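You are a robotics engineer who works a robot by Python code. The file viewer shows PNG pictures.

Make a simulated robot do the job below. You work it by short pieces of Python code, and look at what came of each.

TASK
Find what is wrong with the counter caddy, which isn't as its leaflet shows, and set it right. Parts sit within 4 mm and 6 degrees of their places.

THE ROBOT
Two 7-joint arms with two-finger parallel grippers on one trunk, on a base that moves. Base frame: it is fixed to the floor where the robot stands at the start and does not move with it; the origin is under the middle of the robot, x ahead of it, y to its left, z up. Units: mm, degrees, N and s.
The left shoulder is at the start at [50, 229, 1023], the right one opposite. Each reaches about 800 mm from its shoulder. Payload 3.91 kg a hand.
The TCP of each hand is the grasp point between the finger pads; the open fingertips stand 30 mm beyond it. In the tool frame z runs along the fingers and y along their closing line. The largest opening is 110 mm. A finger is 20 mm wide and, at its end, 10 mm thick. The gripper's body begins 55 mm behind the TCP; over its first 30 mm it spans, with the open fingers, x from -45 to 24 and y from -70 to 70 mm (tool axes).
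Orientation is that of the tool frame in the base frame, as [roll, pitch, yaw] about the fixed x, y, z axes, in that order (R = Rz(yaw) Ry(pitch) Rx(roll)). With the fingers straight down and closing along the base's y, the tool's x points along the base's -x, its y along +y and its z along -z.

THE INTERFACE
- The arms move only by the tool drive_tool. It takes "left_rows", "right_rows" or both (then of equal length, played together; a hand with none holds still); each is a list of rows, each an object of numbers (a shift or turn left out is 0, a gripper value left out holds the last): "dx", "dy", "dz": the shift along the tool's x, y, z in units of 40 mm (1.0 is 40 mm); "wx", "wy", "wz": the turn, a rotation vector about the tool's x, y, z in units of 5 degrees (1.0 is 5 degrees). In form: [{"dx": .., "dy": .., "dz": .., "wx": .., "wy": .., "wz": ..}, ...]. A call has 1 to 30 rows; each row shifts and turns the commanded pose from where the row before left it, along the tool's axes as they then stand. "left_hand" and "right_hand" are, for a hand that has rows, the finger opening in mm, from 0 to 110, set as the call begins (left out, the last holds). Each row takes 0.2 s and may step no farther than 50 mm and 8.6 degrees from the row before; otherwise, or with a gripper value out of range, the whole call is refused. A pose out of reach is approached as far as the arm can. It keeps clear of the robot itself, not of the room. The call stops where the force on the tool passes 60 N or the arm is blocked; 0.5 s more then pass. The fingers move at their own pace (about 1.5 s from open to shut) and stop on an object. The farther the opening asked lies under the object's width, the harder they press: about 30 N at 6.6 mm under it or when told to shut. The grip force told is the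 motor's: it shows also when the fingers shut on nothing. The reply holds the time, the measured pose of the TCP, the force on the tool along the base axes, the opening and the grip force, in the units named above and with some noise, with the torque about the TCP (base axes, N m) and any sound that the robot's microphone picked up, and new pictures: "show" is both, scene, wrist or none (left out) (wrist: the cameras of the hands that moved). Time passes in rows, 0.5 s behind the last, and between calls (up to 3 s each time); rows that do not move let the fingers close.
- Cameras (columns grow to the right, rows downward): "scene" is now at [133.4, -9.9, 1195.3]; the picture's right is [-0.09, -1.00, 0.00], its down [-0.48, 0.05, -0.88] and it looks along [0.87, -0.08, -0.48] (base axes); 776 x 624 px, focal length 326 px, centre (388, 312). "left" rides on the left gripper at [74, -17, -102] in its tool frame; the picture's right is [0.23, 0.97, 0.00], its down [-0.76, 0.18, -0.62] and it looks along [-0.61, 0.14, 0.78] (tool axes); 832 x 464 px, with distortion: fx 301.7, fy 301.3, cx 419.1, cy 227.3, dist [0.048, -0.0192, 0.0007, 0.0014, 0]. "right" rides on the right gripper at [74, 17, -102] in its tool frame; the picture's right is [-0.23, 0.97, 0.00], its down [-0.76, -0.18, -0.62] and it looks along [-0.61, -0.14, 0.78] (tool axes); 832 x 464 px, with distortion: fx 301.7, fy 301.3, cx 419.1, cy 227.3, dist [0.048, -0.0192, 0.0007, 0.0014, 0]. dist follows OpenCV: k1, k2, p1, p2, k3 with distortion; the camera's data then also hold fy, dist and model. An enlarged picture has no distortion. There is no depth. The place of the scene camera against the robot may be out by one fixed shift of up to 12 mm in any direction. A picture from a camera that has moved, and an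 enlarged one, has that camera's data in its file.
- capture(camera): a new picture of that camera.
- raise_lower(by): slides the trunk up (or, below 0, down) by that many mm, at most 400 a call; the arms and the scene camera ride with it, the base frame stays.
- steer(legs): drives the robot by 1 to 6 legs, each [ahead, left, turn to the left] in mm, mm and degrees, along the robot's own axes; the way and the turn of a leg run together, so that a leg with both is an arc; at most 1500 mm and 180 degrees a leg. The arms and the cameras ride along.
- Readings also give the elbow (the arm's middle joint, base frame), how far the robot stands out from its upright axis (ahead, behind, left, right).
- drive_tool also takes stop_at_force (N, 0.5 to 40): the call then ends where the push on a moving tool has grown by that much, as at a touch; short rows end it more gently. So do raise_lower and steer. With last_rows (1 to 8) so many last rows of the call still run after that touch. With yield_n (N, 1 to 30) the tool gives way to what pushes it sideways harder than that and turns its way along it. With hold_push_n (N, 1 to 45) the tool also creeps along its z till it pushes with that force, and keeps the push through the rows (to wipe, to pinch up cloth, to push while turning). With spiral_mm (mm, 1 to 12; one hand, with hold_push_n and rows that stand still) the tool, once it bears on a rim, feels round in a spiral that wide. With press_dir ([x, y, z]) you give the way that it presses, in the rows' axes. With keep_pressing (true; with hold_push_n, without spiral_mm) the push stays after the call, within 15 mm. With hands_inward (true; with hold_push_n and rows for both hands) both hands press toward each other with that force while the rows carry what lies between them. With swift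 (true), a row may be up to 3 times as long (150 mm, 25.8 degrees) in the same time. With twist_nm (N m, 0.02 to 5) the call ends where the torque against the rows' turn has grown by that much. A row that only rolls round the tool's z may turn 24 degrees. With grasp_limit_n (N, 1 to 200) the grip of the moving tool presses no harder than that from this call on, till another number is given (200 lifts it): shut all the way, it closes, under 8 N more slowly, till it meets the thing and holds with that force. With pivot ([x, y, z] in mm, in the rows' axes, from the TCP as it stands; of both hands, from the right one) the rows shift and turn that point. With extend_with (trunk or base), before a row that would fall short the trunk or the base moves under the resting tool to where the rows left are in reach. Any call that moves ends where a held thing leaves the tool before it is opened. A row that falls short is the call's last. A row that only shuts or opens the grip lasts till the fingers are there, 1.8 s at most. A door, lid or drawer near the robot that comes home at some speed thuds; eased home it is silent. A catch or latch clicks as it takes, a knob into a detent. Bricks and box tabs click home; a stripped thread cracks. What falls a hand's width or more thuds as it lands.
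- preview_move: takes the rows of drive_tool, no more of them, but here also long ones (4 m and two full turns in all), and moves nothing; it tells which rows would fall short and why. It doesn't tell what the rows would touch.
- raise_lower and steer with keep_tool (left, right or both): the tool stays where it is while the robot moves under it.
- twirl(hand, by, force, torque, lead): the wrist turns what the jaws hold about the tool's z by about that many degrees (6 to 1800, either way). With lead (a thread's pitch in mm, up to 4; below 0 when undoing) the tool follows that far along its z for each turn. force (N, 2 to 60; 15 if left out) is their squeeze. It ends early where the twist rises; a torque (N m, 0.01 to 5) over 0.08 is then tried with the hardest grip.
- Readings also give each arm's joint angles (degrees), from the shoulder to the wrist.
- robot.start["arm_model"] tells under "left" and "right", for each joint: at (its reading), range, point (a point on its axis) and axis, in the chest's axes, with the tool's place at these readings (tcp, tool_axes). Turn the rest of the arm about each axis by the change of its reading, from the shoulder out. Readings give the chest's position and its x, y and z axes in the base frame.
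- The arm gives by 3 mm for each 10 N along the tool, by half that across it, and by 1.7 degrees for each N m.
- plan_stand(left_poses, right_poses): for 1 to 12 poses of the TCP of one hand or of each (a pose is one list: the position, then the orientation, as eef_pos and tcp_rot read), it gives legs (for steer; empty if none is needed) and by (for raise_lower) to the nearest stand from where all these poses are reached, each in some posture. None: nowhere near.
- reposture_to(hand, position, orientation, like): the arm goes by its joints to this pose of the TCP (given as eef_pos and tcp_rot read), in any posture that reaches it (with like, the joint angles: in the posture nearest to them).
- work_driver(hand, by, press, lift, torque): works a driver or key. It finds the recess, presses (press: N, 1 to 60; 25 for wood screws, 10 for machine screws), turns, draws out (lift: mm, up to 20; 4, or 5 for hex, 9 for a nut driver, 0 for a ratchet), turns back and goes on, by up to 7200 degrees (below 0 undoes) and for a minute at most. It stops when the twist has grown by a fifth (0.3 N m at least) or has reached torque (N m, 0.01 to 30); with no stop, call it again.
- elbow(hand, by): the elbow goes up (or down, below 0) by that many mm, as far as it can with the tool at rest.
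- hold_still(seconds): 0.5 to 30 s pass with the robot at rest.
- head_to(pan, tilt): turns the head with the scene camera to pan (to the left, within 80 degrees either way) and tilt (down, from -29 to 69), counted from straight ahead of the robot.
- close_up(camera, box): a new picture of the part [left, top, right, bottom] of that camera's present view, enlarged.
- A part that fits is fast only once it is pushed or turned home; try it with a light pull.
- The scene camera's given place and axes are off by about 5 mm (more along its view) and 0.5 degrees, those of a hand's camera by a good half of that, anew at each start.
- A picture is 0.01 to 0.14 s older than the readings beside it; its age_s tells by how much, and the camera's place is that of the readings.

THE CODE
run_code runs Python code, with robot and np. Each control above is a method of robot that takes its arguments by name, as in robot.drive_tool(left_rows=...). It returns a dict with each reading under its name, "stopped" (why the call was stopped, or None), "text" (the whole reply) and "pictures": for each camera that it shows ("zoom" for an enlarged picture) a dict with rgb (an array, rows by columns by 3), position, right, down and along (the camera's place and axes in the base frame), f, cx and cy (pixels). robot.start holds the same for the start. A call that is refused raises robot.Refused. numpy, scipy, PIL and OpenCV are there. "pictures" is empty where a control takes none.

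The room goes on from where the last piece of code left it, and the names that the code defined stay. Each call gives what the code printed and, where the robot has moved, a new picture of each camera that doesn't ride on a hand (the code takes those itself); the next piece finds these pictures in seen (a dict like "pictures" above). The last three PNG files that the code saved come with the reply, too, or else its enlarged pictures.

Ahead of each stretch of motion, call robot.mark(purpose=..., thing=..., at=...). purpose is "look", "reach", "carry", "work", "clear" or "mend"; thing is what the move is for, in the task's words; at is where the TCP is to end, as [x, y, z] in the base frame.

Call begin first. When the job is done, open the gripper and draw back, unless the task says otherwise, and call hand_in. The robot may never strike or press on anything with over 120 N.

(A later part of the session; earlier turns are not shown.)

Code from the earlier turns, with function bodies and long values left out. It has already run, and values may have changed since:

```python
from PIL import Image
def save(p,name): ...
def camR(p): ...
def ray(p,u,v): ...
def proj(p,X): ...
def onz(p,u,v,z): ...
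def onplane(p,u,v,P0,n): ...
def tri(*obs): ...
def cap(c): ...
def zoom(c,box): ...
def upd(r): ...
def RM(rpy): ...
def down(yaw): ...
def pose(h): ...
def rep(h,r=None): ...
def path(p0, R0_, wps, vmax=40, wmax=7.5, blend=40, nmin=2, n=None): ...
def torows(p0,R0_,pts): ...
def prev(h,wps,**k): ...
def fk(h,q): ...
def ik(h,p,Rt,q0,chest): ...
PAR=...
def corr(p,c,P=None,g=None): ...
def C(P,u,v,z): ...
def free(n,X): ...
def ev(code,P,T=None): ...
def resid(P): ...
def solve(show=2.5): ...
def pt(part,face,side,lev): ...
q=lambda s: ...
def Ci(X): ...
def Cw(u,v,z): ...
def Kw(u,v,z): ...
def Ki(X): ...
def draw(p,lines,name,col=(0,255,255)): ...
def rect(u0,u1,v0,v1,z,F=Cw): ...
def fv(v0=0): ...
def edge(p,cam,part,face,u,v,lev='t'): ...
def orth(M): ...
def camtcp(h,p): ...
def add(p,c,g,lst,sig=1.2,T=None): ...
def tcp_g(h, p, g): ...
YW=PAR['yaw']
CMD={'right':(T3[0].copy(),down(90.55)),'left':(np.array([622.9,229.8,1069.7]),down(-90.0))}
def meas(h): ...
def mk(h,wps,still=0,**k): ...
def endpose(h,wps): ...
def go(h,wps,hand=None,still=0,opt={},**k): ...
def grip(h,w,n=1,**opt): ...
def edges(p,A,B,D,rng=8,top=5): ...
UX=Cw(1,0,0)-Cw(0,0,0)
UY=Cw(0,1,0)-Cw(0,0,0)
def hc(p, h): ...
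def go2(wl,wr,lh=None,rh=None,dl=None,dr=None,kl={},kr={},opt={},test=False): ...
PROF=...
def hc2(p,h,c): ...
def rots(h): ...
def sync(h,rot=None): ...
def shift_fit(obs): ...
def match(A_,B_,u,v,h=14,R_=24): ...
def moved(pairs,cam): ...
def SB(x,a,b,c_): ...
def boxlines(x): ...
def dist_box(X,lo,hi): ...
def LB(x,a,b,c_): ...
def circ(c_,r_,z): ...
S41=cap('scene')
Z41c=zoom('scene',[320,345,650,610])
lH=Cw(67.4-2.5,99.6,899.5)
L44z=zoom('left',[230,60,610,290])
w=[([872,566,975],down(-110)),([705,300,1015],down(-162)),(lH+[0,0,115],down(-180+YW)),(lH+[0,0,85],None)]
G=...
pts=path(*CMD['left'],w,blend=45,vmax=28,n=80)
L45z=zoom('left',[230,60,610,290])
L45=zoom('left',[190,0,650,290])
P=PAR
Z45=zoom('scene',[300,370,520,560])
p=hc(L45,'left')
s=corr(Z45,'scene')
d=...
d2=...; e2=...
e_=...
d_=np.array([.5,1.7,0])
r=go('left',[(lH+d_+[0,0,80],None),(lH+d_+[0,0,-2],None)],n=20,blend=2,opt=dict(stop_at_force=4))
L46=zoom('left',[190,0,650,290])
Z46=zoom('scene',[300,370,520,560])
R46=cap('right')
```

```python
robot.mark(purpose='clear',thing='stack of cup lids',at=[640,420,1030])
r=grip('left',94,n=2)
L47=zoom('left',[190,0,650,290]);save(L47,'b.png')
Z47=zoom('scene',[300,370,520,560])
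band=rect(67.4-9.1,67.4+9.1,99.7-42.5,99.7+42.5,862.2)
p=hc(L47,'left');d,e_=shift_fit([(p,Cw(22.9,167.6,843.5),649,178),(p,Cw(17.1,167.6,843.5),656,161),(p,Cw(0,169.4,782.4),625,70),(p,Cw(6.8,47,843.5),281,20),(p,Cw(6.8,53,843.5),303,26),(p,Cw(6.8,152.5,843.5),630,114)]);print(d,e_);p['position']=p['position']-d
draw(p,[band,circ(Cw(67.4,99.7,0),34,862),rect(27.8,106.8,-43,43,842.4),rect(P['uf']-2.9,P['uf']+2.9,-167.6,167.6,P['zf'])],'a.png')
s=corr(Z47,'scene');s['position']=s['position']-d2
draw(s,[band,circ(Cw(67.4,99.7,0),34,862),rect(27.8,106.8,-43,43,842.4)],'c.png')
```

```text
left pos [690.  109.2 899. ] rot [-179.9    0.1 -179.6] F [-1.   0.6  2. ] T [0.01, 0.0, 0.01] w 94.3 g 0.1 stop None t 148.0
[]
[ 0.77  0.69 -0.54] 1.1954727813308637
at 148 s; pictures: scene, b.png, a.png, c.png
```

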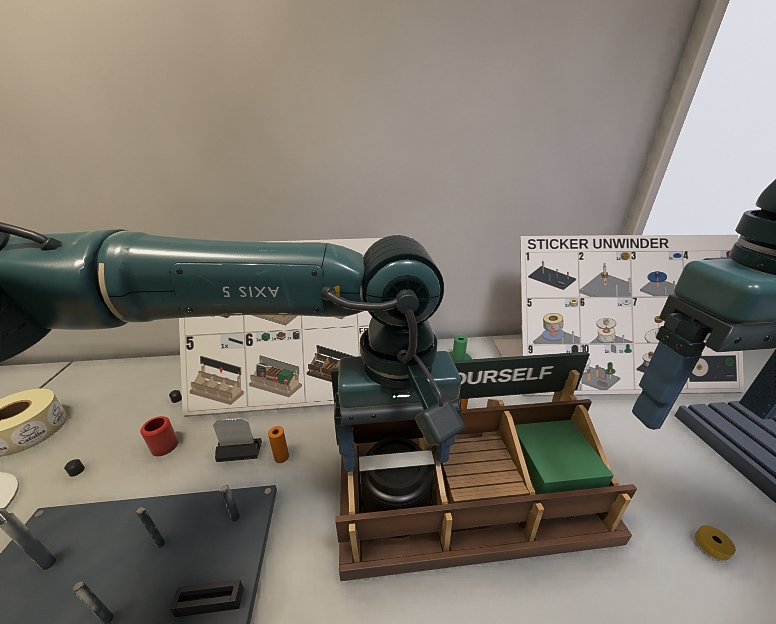

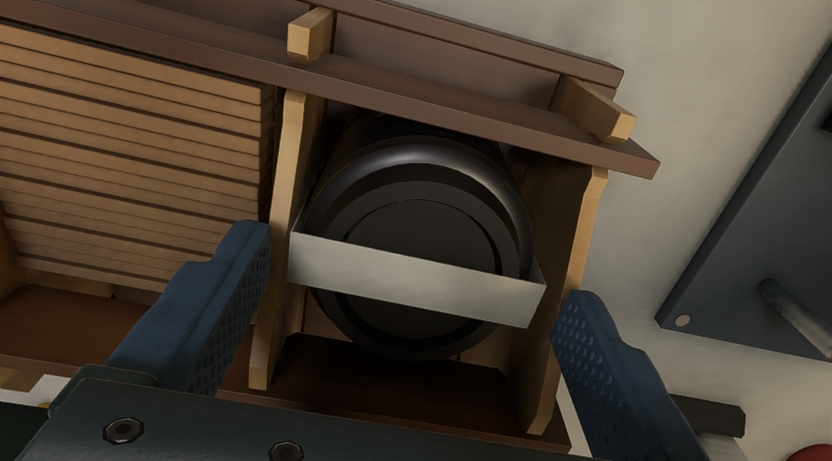

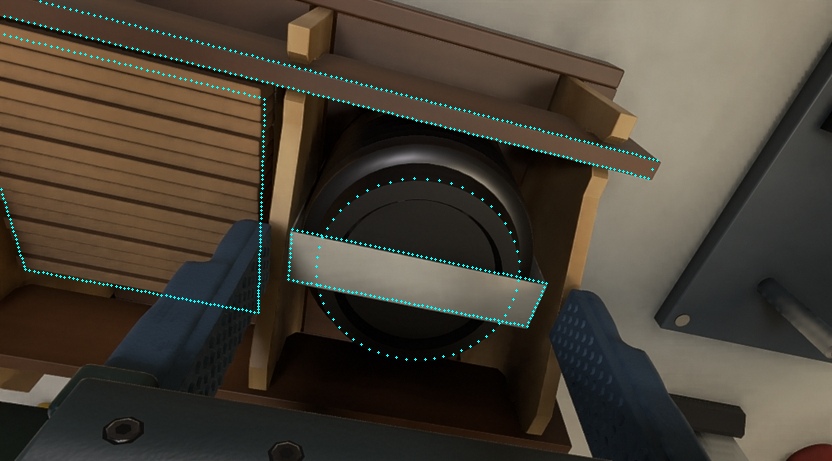

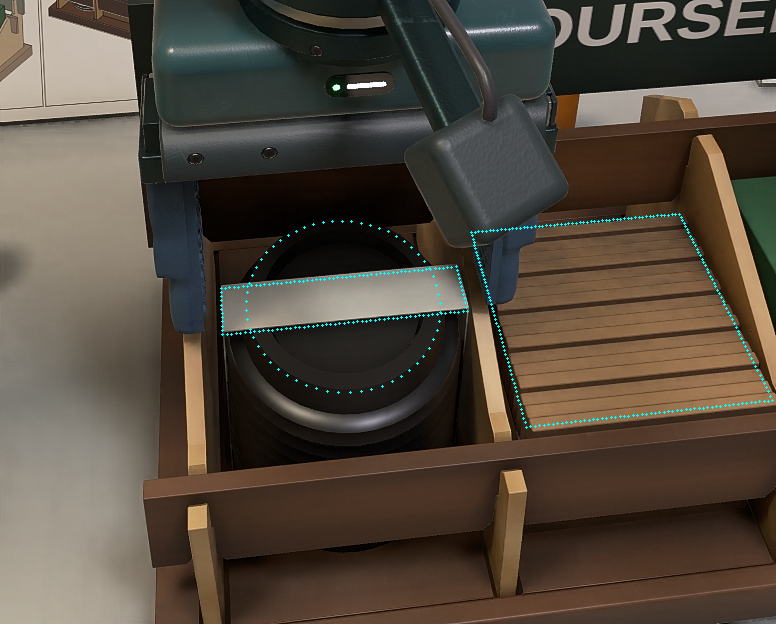

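```python
def frame_check(tag):
    Z=zoom('scene',[320,345,650,610]);out={}
    for nm,pts in dict(base=[(44,533,782.4),(47,555,760.4),(734,449,782.4),(718,471,760.4)],front=[(39,417,843.5),(750,338,843.5)],back=[(39,183,883.8),(643,134,883.8)],sign=[(33,62,940.6),(642,21,940.6),(41,148,879.3)]).items():
        a,b=corr(Z41c,'scene'),corr(Z,'scene');L=[]
        for u,v,z in pts:
            uu,vv,sc=match(Z41c,Z,u,v,h=8,R_=18)
            if sc>.8:
                X=onz(a,u,v,z);L.append(onplane(b,uu,vv,X,UX)-X)
        print(tag,nm,[x[1:] for x in L])
    return Z
Z48=frame_check('now');save(Z48,'a.png')
```

```text
now base [array([-0.03,  0.09]), array([-0.04,  0.07]), array([0.1, 0.1]), array([0.02, 0.07])]
now front [array([1.43, 0.16]), array([1.52, 0.29])]
now back [array([2.64, 8.74]), array([3.16, 0.57])]
now sign [array([4.24, 0.08])]
at 148 s; pictures: a.png
```

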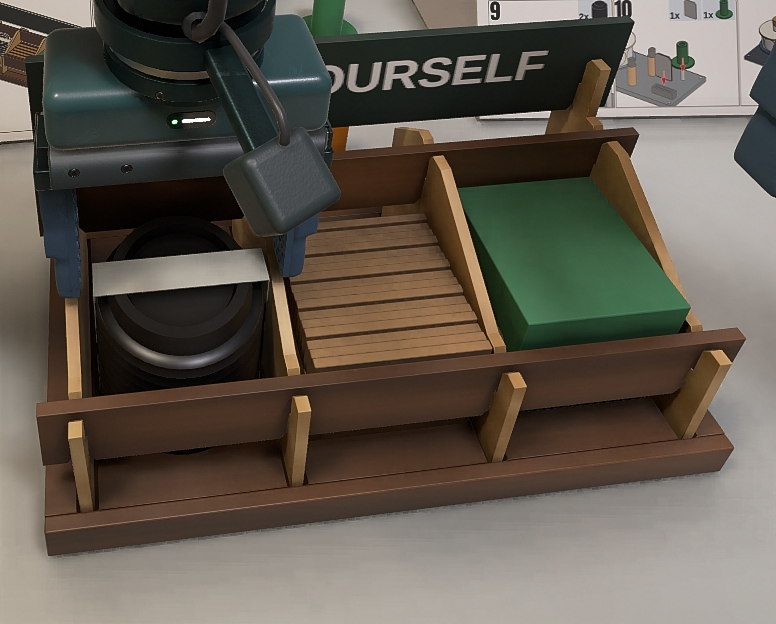

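```python
robot.mark(purpose='mend',thing='leaning panels of the caddy',at=CMD['left'][0].tolist())
r=grip('left',87.5,n=3)
Z49=frame_check('now');save(Z49,'a.png')
```

```text
left pos [689.9 109.2 898.8] rot [-179.9    0.1 -179.6] F [-0.9  0.7  1.8] T [0.0, -0.01, 0.0] w 87.3 g 0.0 stop None t 149.0
[]
now base [array([0.02, 0.16]), array([-0.04,  0.12]), array([0.13, 0.15]), array([0.1 , 0.25])]
now front [array([0.18, 0.33]), array([0.22, 0.11])]
now back [array([ 0.71, -0.15]), array([1.15, 0.57])]
now sign [array([ 0.65, -0.  ]), array([-8.92, -5.48])]
at 149 s; pictures: scene, a.png
```

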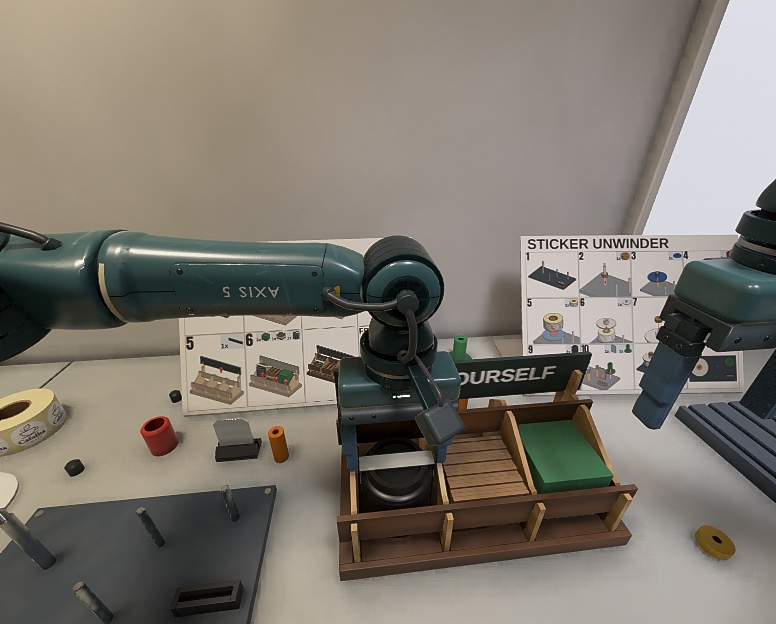

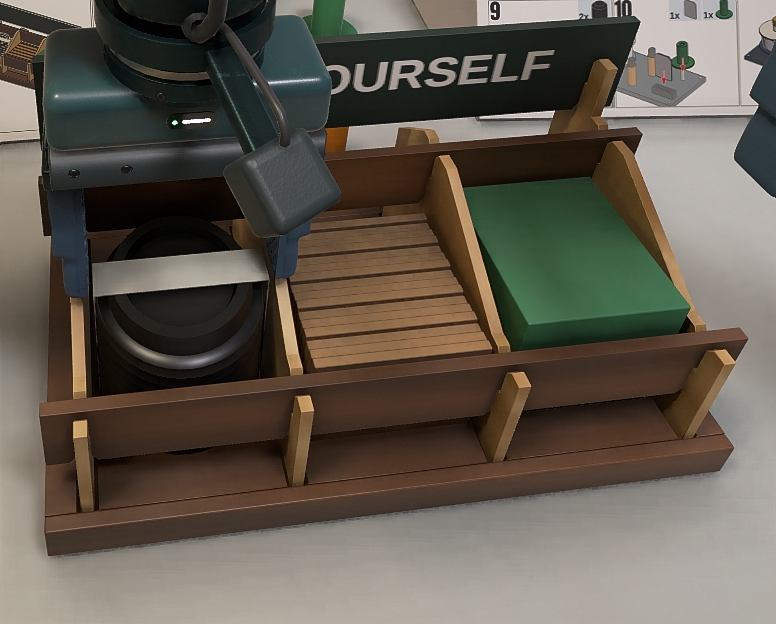

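```python
p0=CMD['left'][0].copy()
robot.mark(purpose='clear',thing='counter caddy',at=[625,370,1030])
w=[(p0+[0,0,115],None),([625,370,1030],None)]
r=prev('left',w,blend=50,vmax=32)
if 'every row is in reach' in r['text']: r=go('left',w,blend=50,vmax=32)
Z50=frame_check('end')
s=corr(Z50,'scene');d3,e3=shift_fit([(s,Cw(0,169.4,782.4),44,533),(s,Cw(0,169.4,760.4),47,555),(s,Cw(0,-169.4,782.4),734,449),(s,Cw(0,-169.4,760.4),718,471)]);print(d3,e3)
s['position']=s['position']-d2
model=[band,rect(27.8,106.8,-43,43,842.4),rect(26.8,107.6,-140.9,-58.6,857)]+[rect(P[u_]-2.9,P[u_]+2.9,-167.6,167.6,P[z_]) for u_,z_ in(('uf','zf'),('ub','zb'),('us','zs'))]+[[Cw(6.8+a_,v_+sg,768.5+b_) for a_,b_ in PROF[7:11]] for sg in(-3,3) for v_ in(49.9,149.5,-49.9,-149.5)]
draw(s,model,'b.png');save(Z50,'a.png')
S50=cap('scene');a_=S41['rgb'].astype(float);b_=S50['rgb'].astype(float)
Image.fromarray(np.dstack([a_.mean(2),b_.mean(2),b_.mean(2)]).astype(np.uint8)).save('c.png')
```

```text
every row is in reach
left pos [ 626.3  370.7 1029.3] rot [-179.9    0.1 -179.6] F [-0.7 -0.1  0.3] T [0.01, 0.04, 0.02] w 87.3 g 0.0 stop None t 152.5
  cmd [ 625.  370. 1030.] meas-cmd [ 0.28  0.89 -0.5 ] []
end base [array([-0.06,  0.17]), array([-0.11,  0.03]), array([-0.01, -0.01]), array([-0.05,  0.09])]
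end front [array([-0.32,  0.09]), array([-0.23,  0.04])]
end back [array([-0.02, -0.04]), array([0.45, 0.42])]
end sign [array([0.03, 0.03]), array([-0.27,  0.03]), array([-0.38, -0.01])]
[0.13 0.73 0.01] 1.6492932397595155
at 152 s; pictures: scene, b.png, a.png, c.png
```

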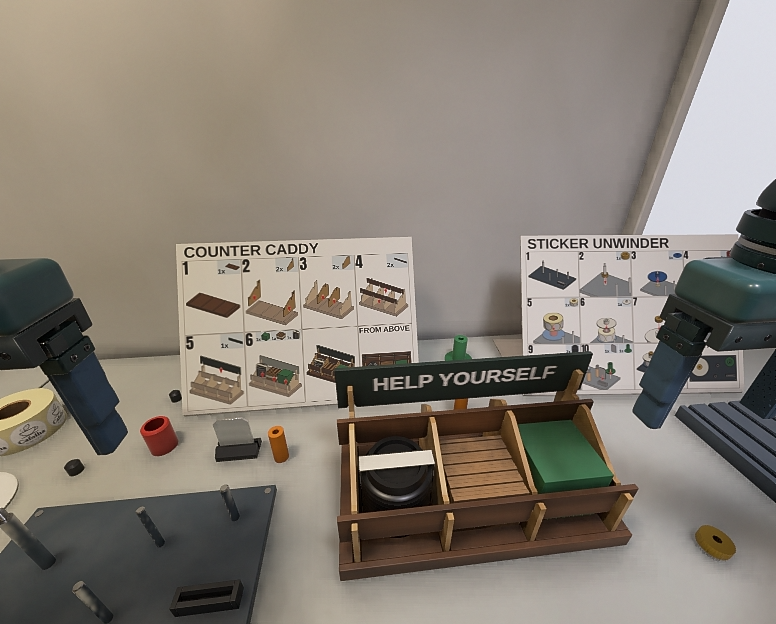

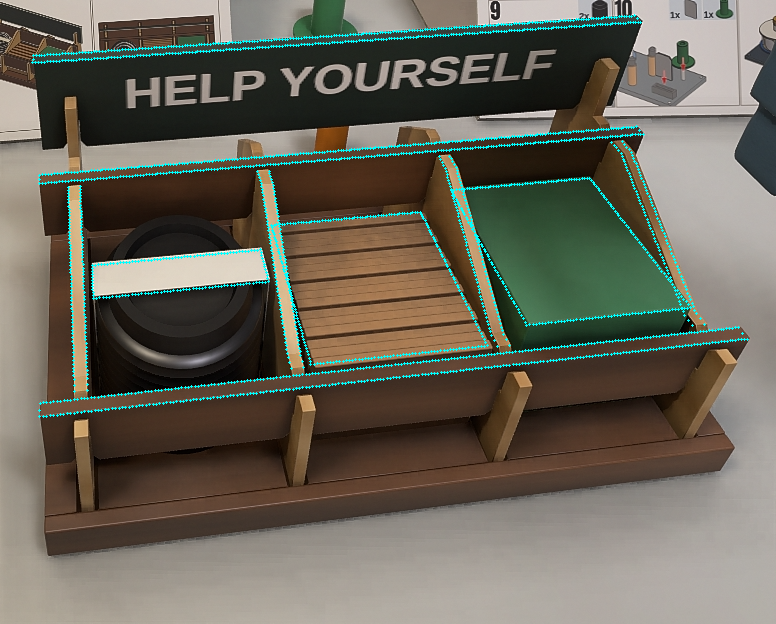

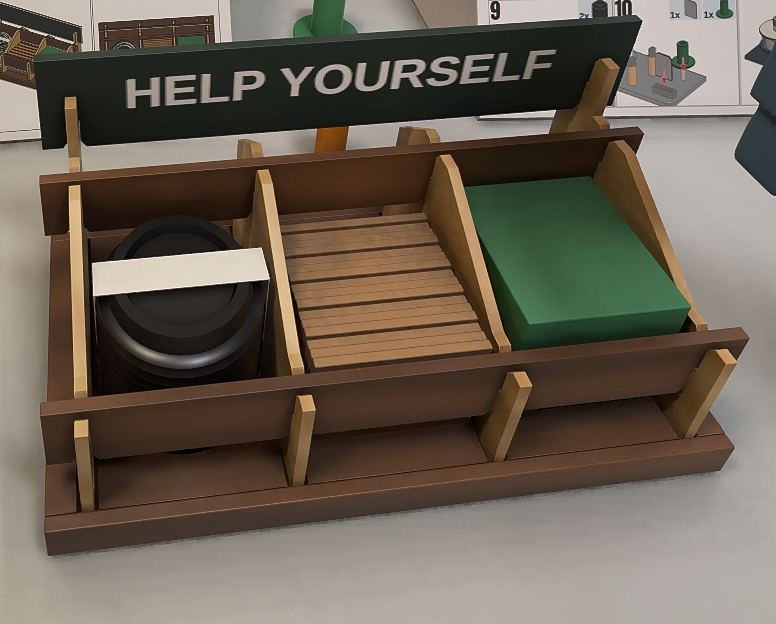

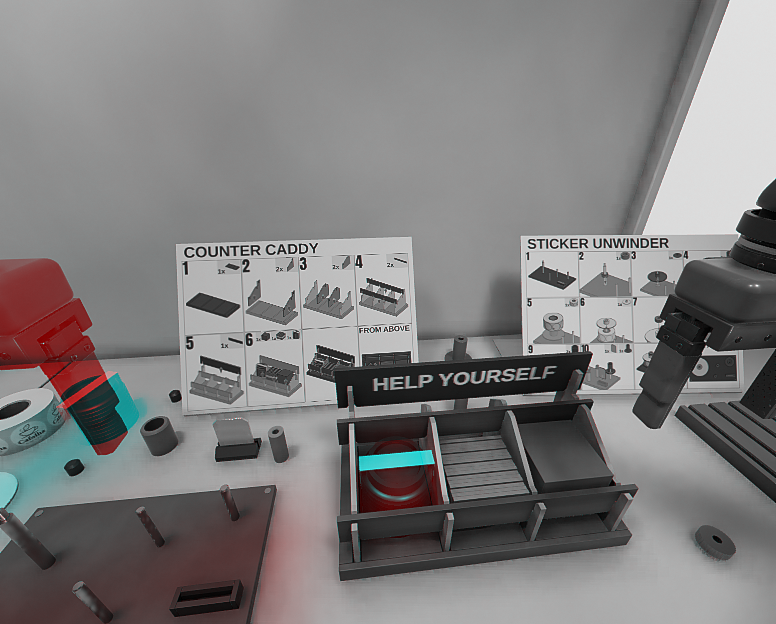

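```python
Z51=zoom('scene',[345,410,545,530]);s=corr(Z51,'scene');s['position']=s['position']-d2
print('sleeves back',edges(s,Cw(106.8,-25,842.4),Cw(106.8,30,842.4),UX,5,3),'front',edges(s,Cw(27.8,-25,842.4),Cw(27.8,30,842.4),UX,5,3),'left',edges(s,Cw(30,43,842.4),Cw(40,43,842.4),UY,3,2))
print('band front',edges(s,Cw(58.3,70,862.2),Cw(58.3,130,862.2),UX,5,1),'back',edges(s,Cw(76.5,70,862.2),Cw(76.5,130,862.2),UX,5,1),'left',edges(s,Cw(60,142.2,862.2),Cw(74,142.2,862.2),UY,3,1))
z=zoom('right',[520,40,720,200]);p=corr(z,'right')
print('right cam: rail',edges(p,Cw(20,-30,843.5),Cw(20,30,843.5),UX,5,3),'sleeves front',edges(p,Cw(27.8,-25,842.4),Cw(27.8,30,842.4),UX,4,2),'back',edges(p,Cw(106.8,0,842.4),Cw(106.8,30,842.4),UX,4,2))
save(Z51,'a.png');save(z,'b.png')
```

```text
sleeves back [(-0.75, 2.17), (2.2, 1.62), (2.75, 1.19)] front [(-4.05, 2.63), (-1.85, 2.89), (2.65, 1.4)] left [(-1.3, 2.26), (2.8, 2.59)]
band front [(1.1, 5.63)] back [(1.45, 6.67)] left [(-0.0, 7.46)]
right cam: rail [(-2.7, 2.2), (3.05, 2.8), (3.6, 0.6)] sleeves front [(-2.2, 3.12), (2.25, 1.92)] back [(-1.2, 3.06), (-0.5, 0.69)]
at 152 s; pictures: a.png, b.png
```

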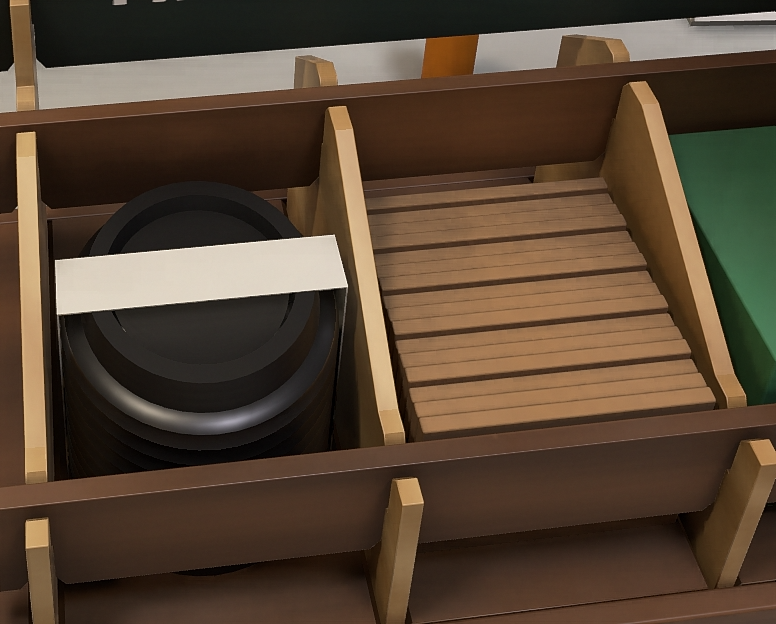

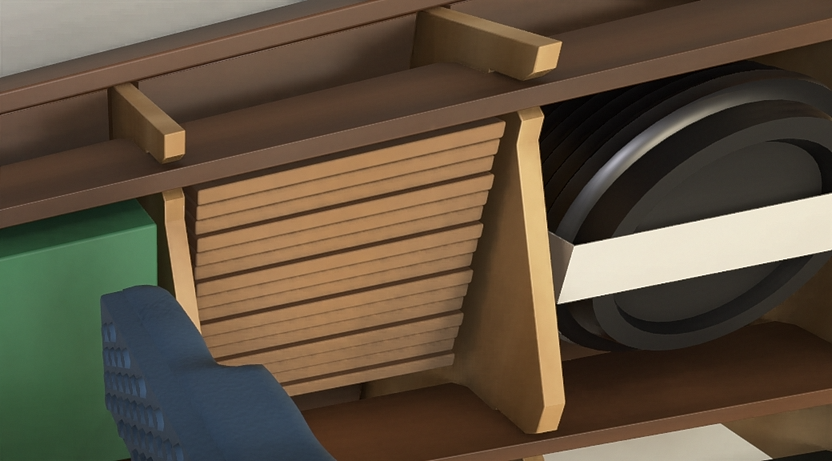

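Request:
hand_in()

```text
Handed in.
```

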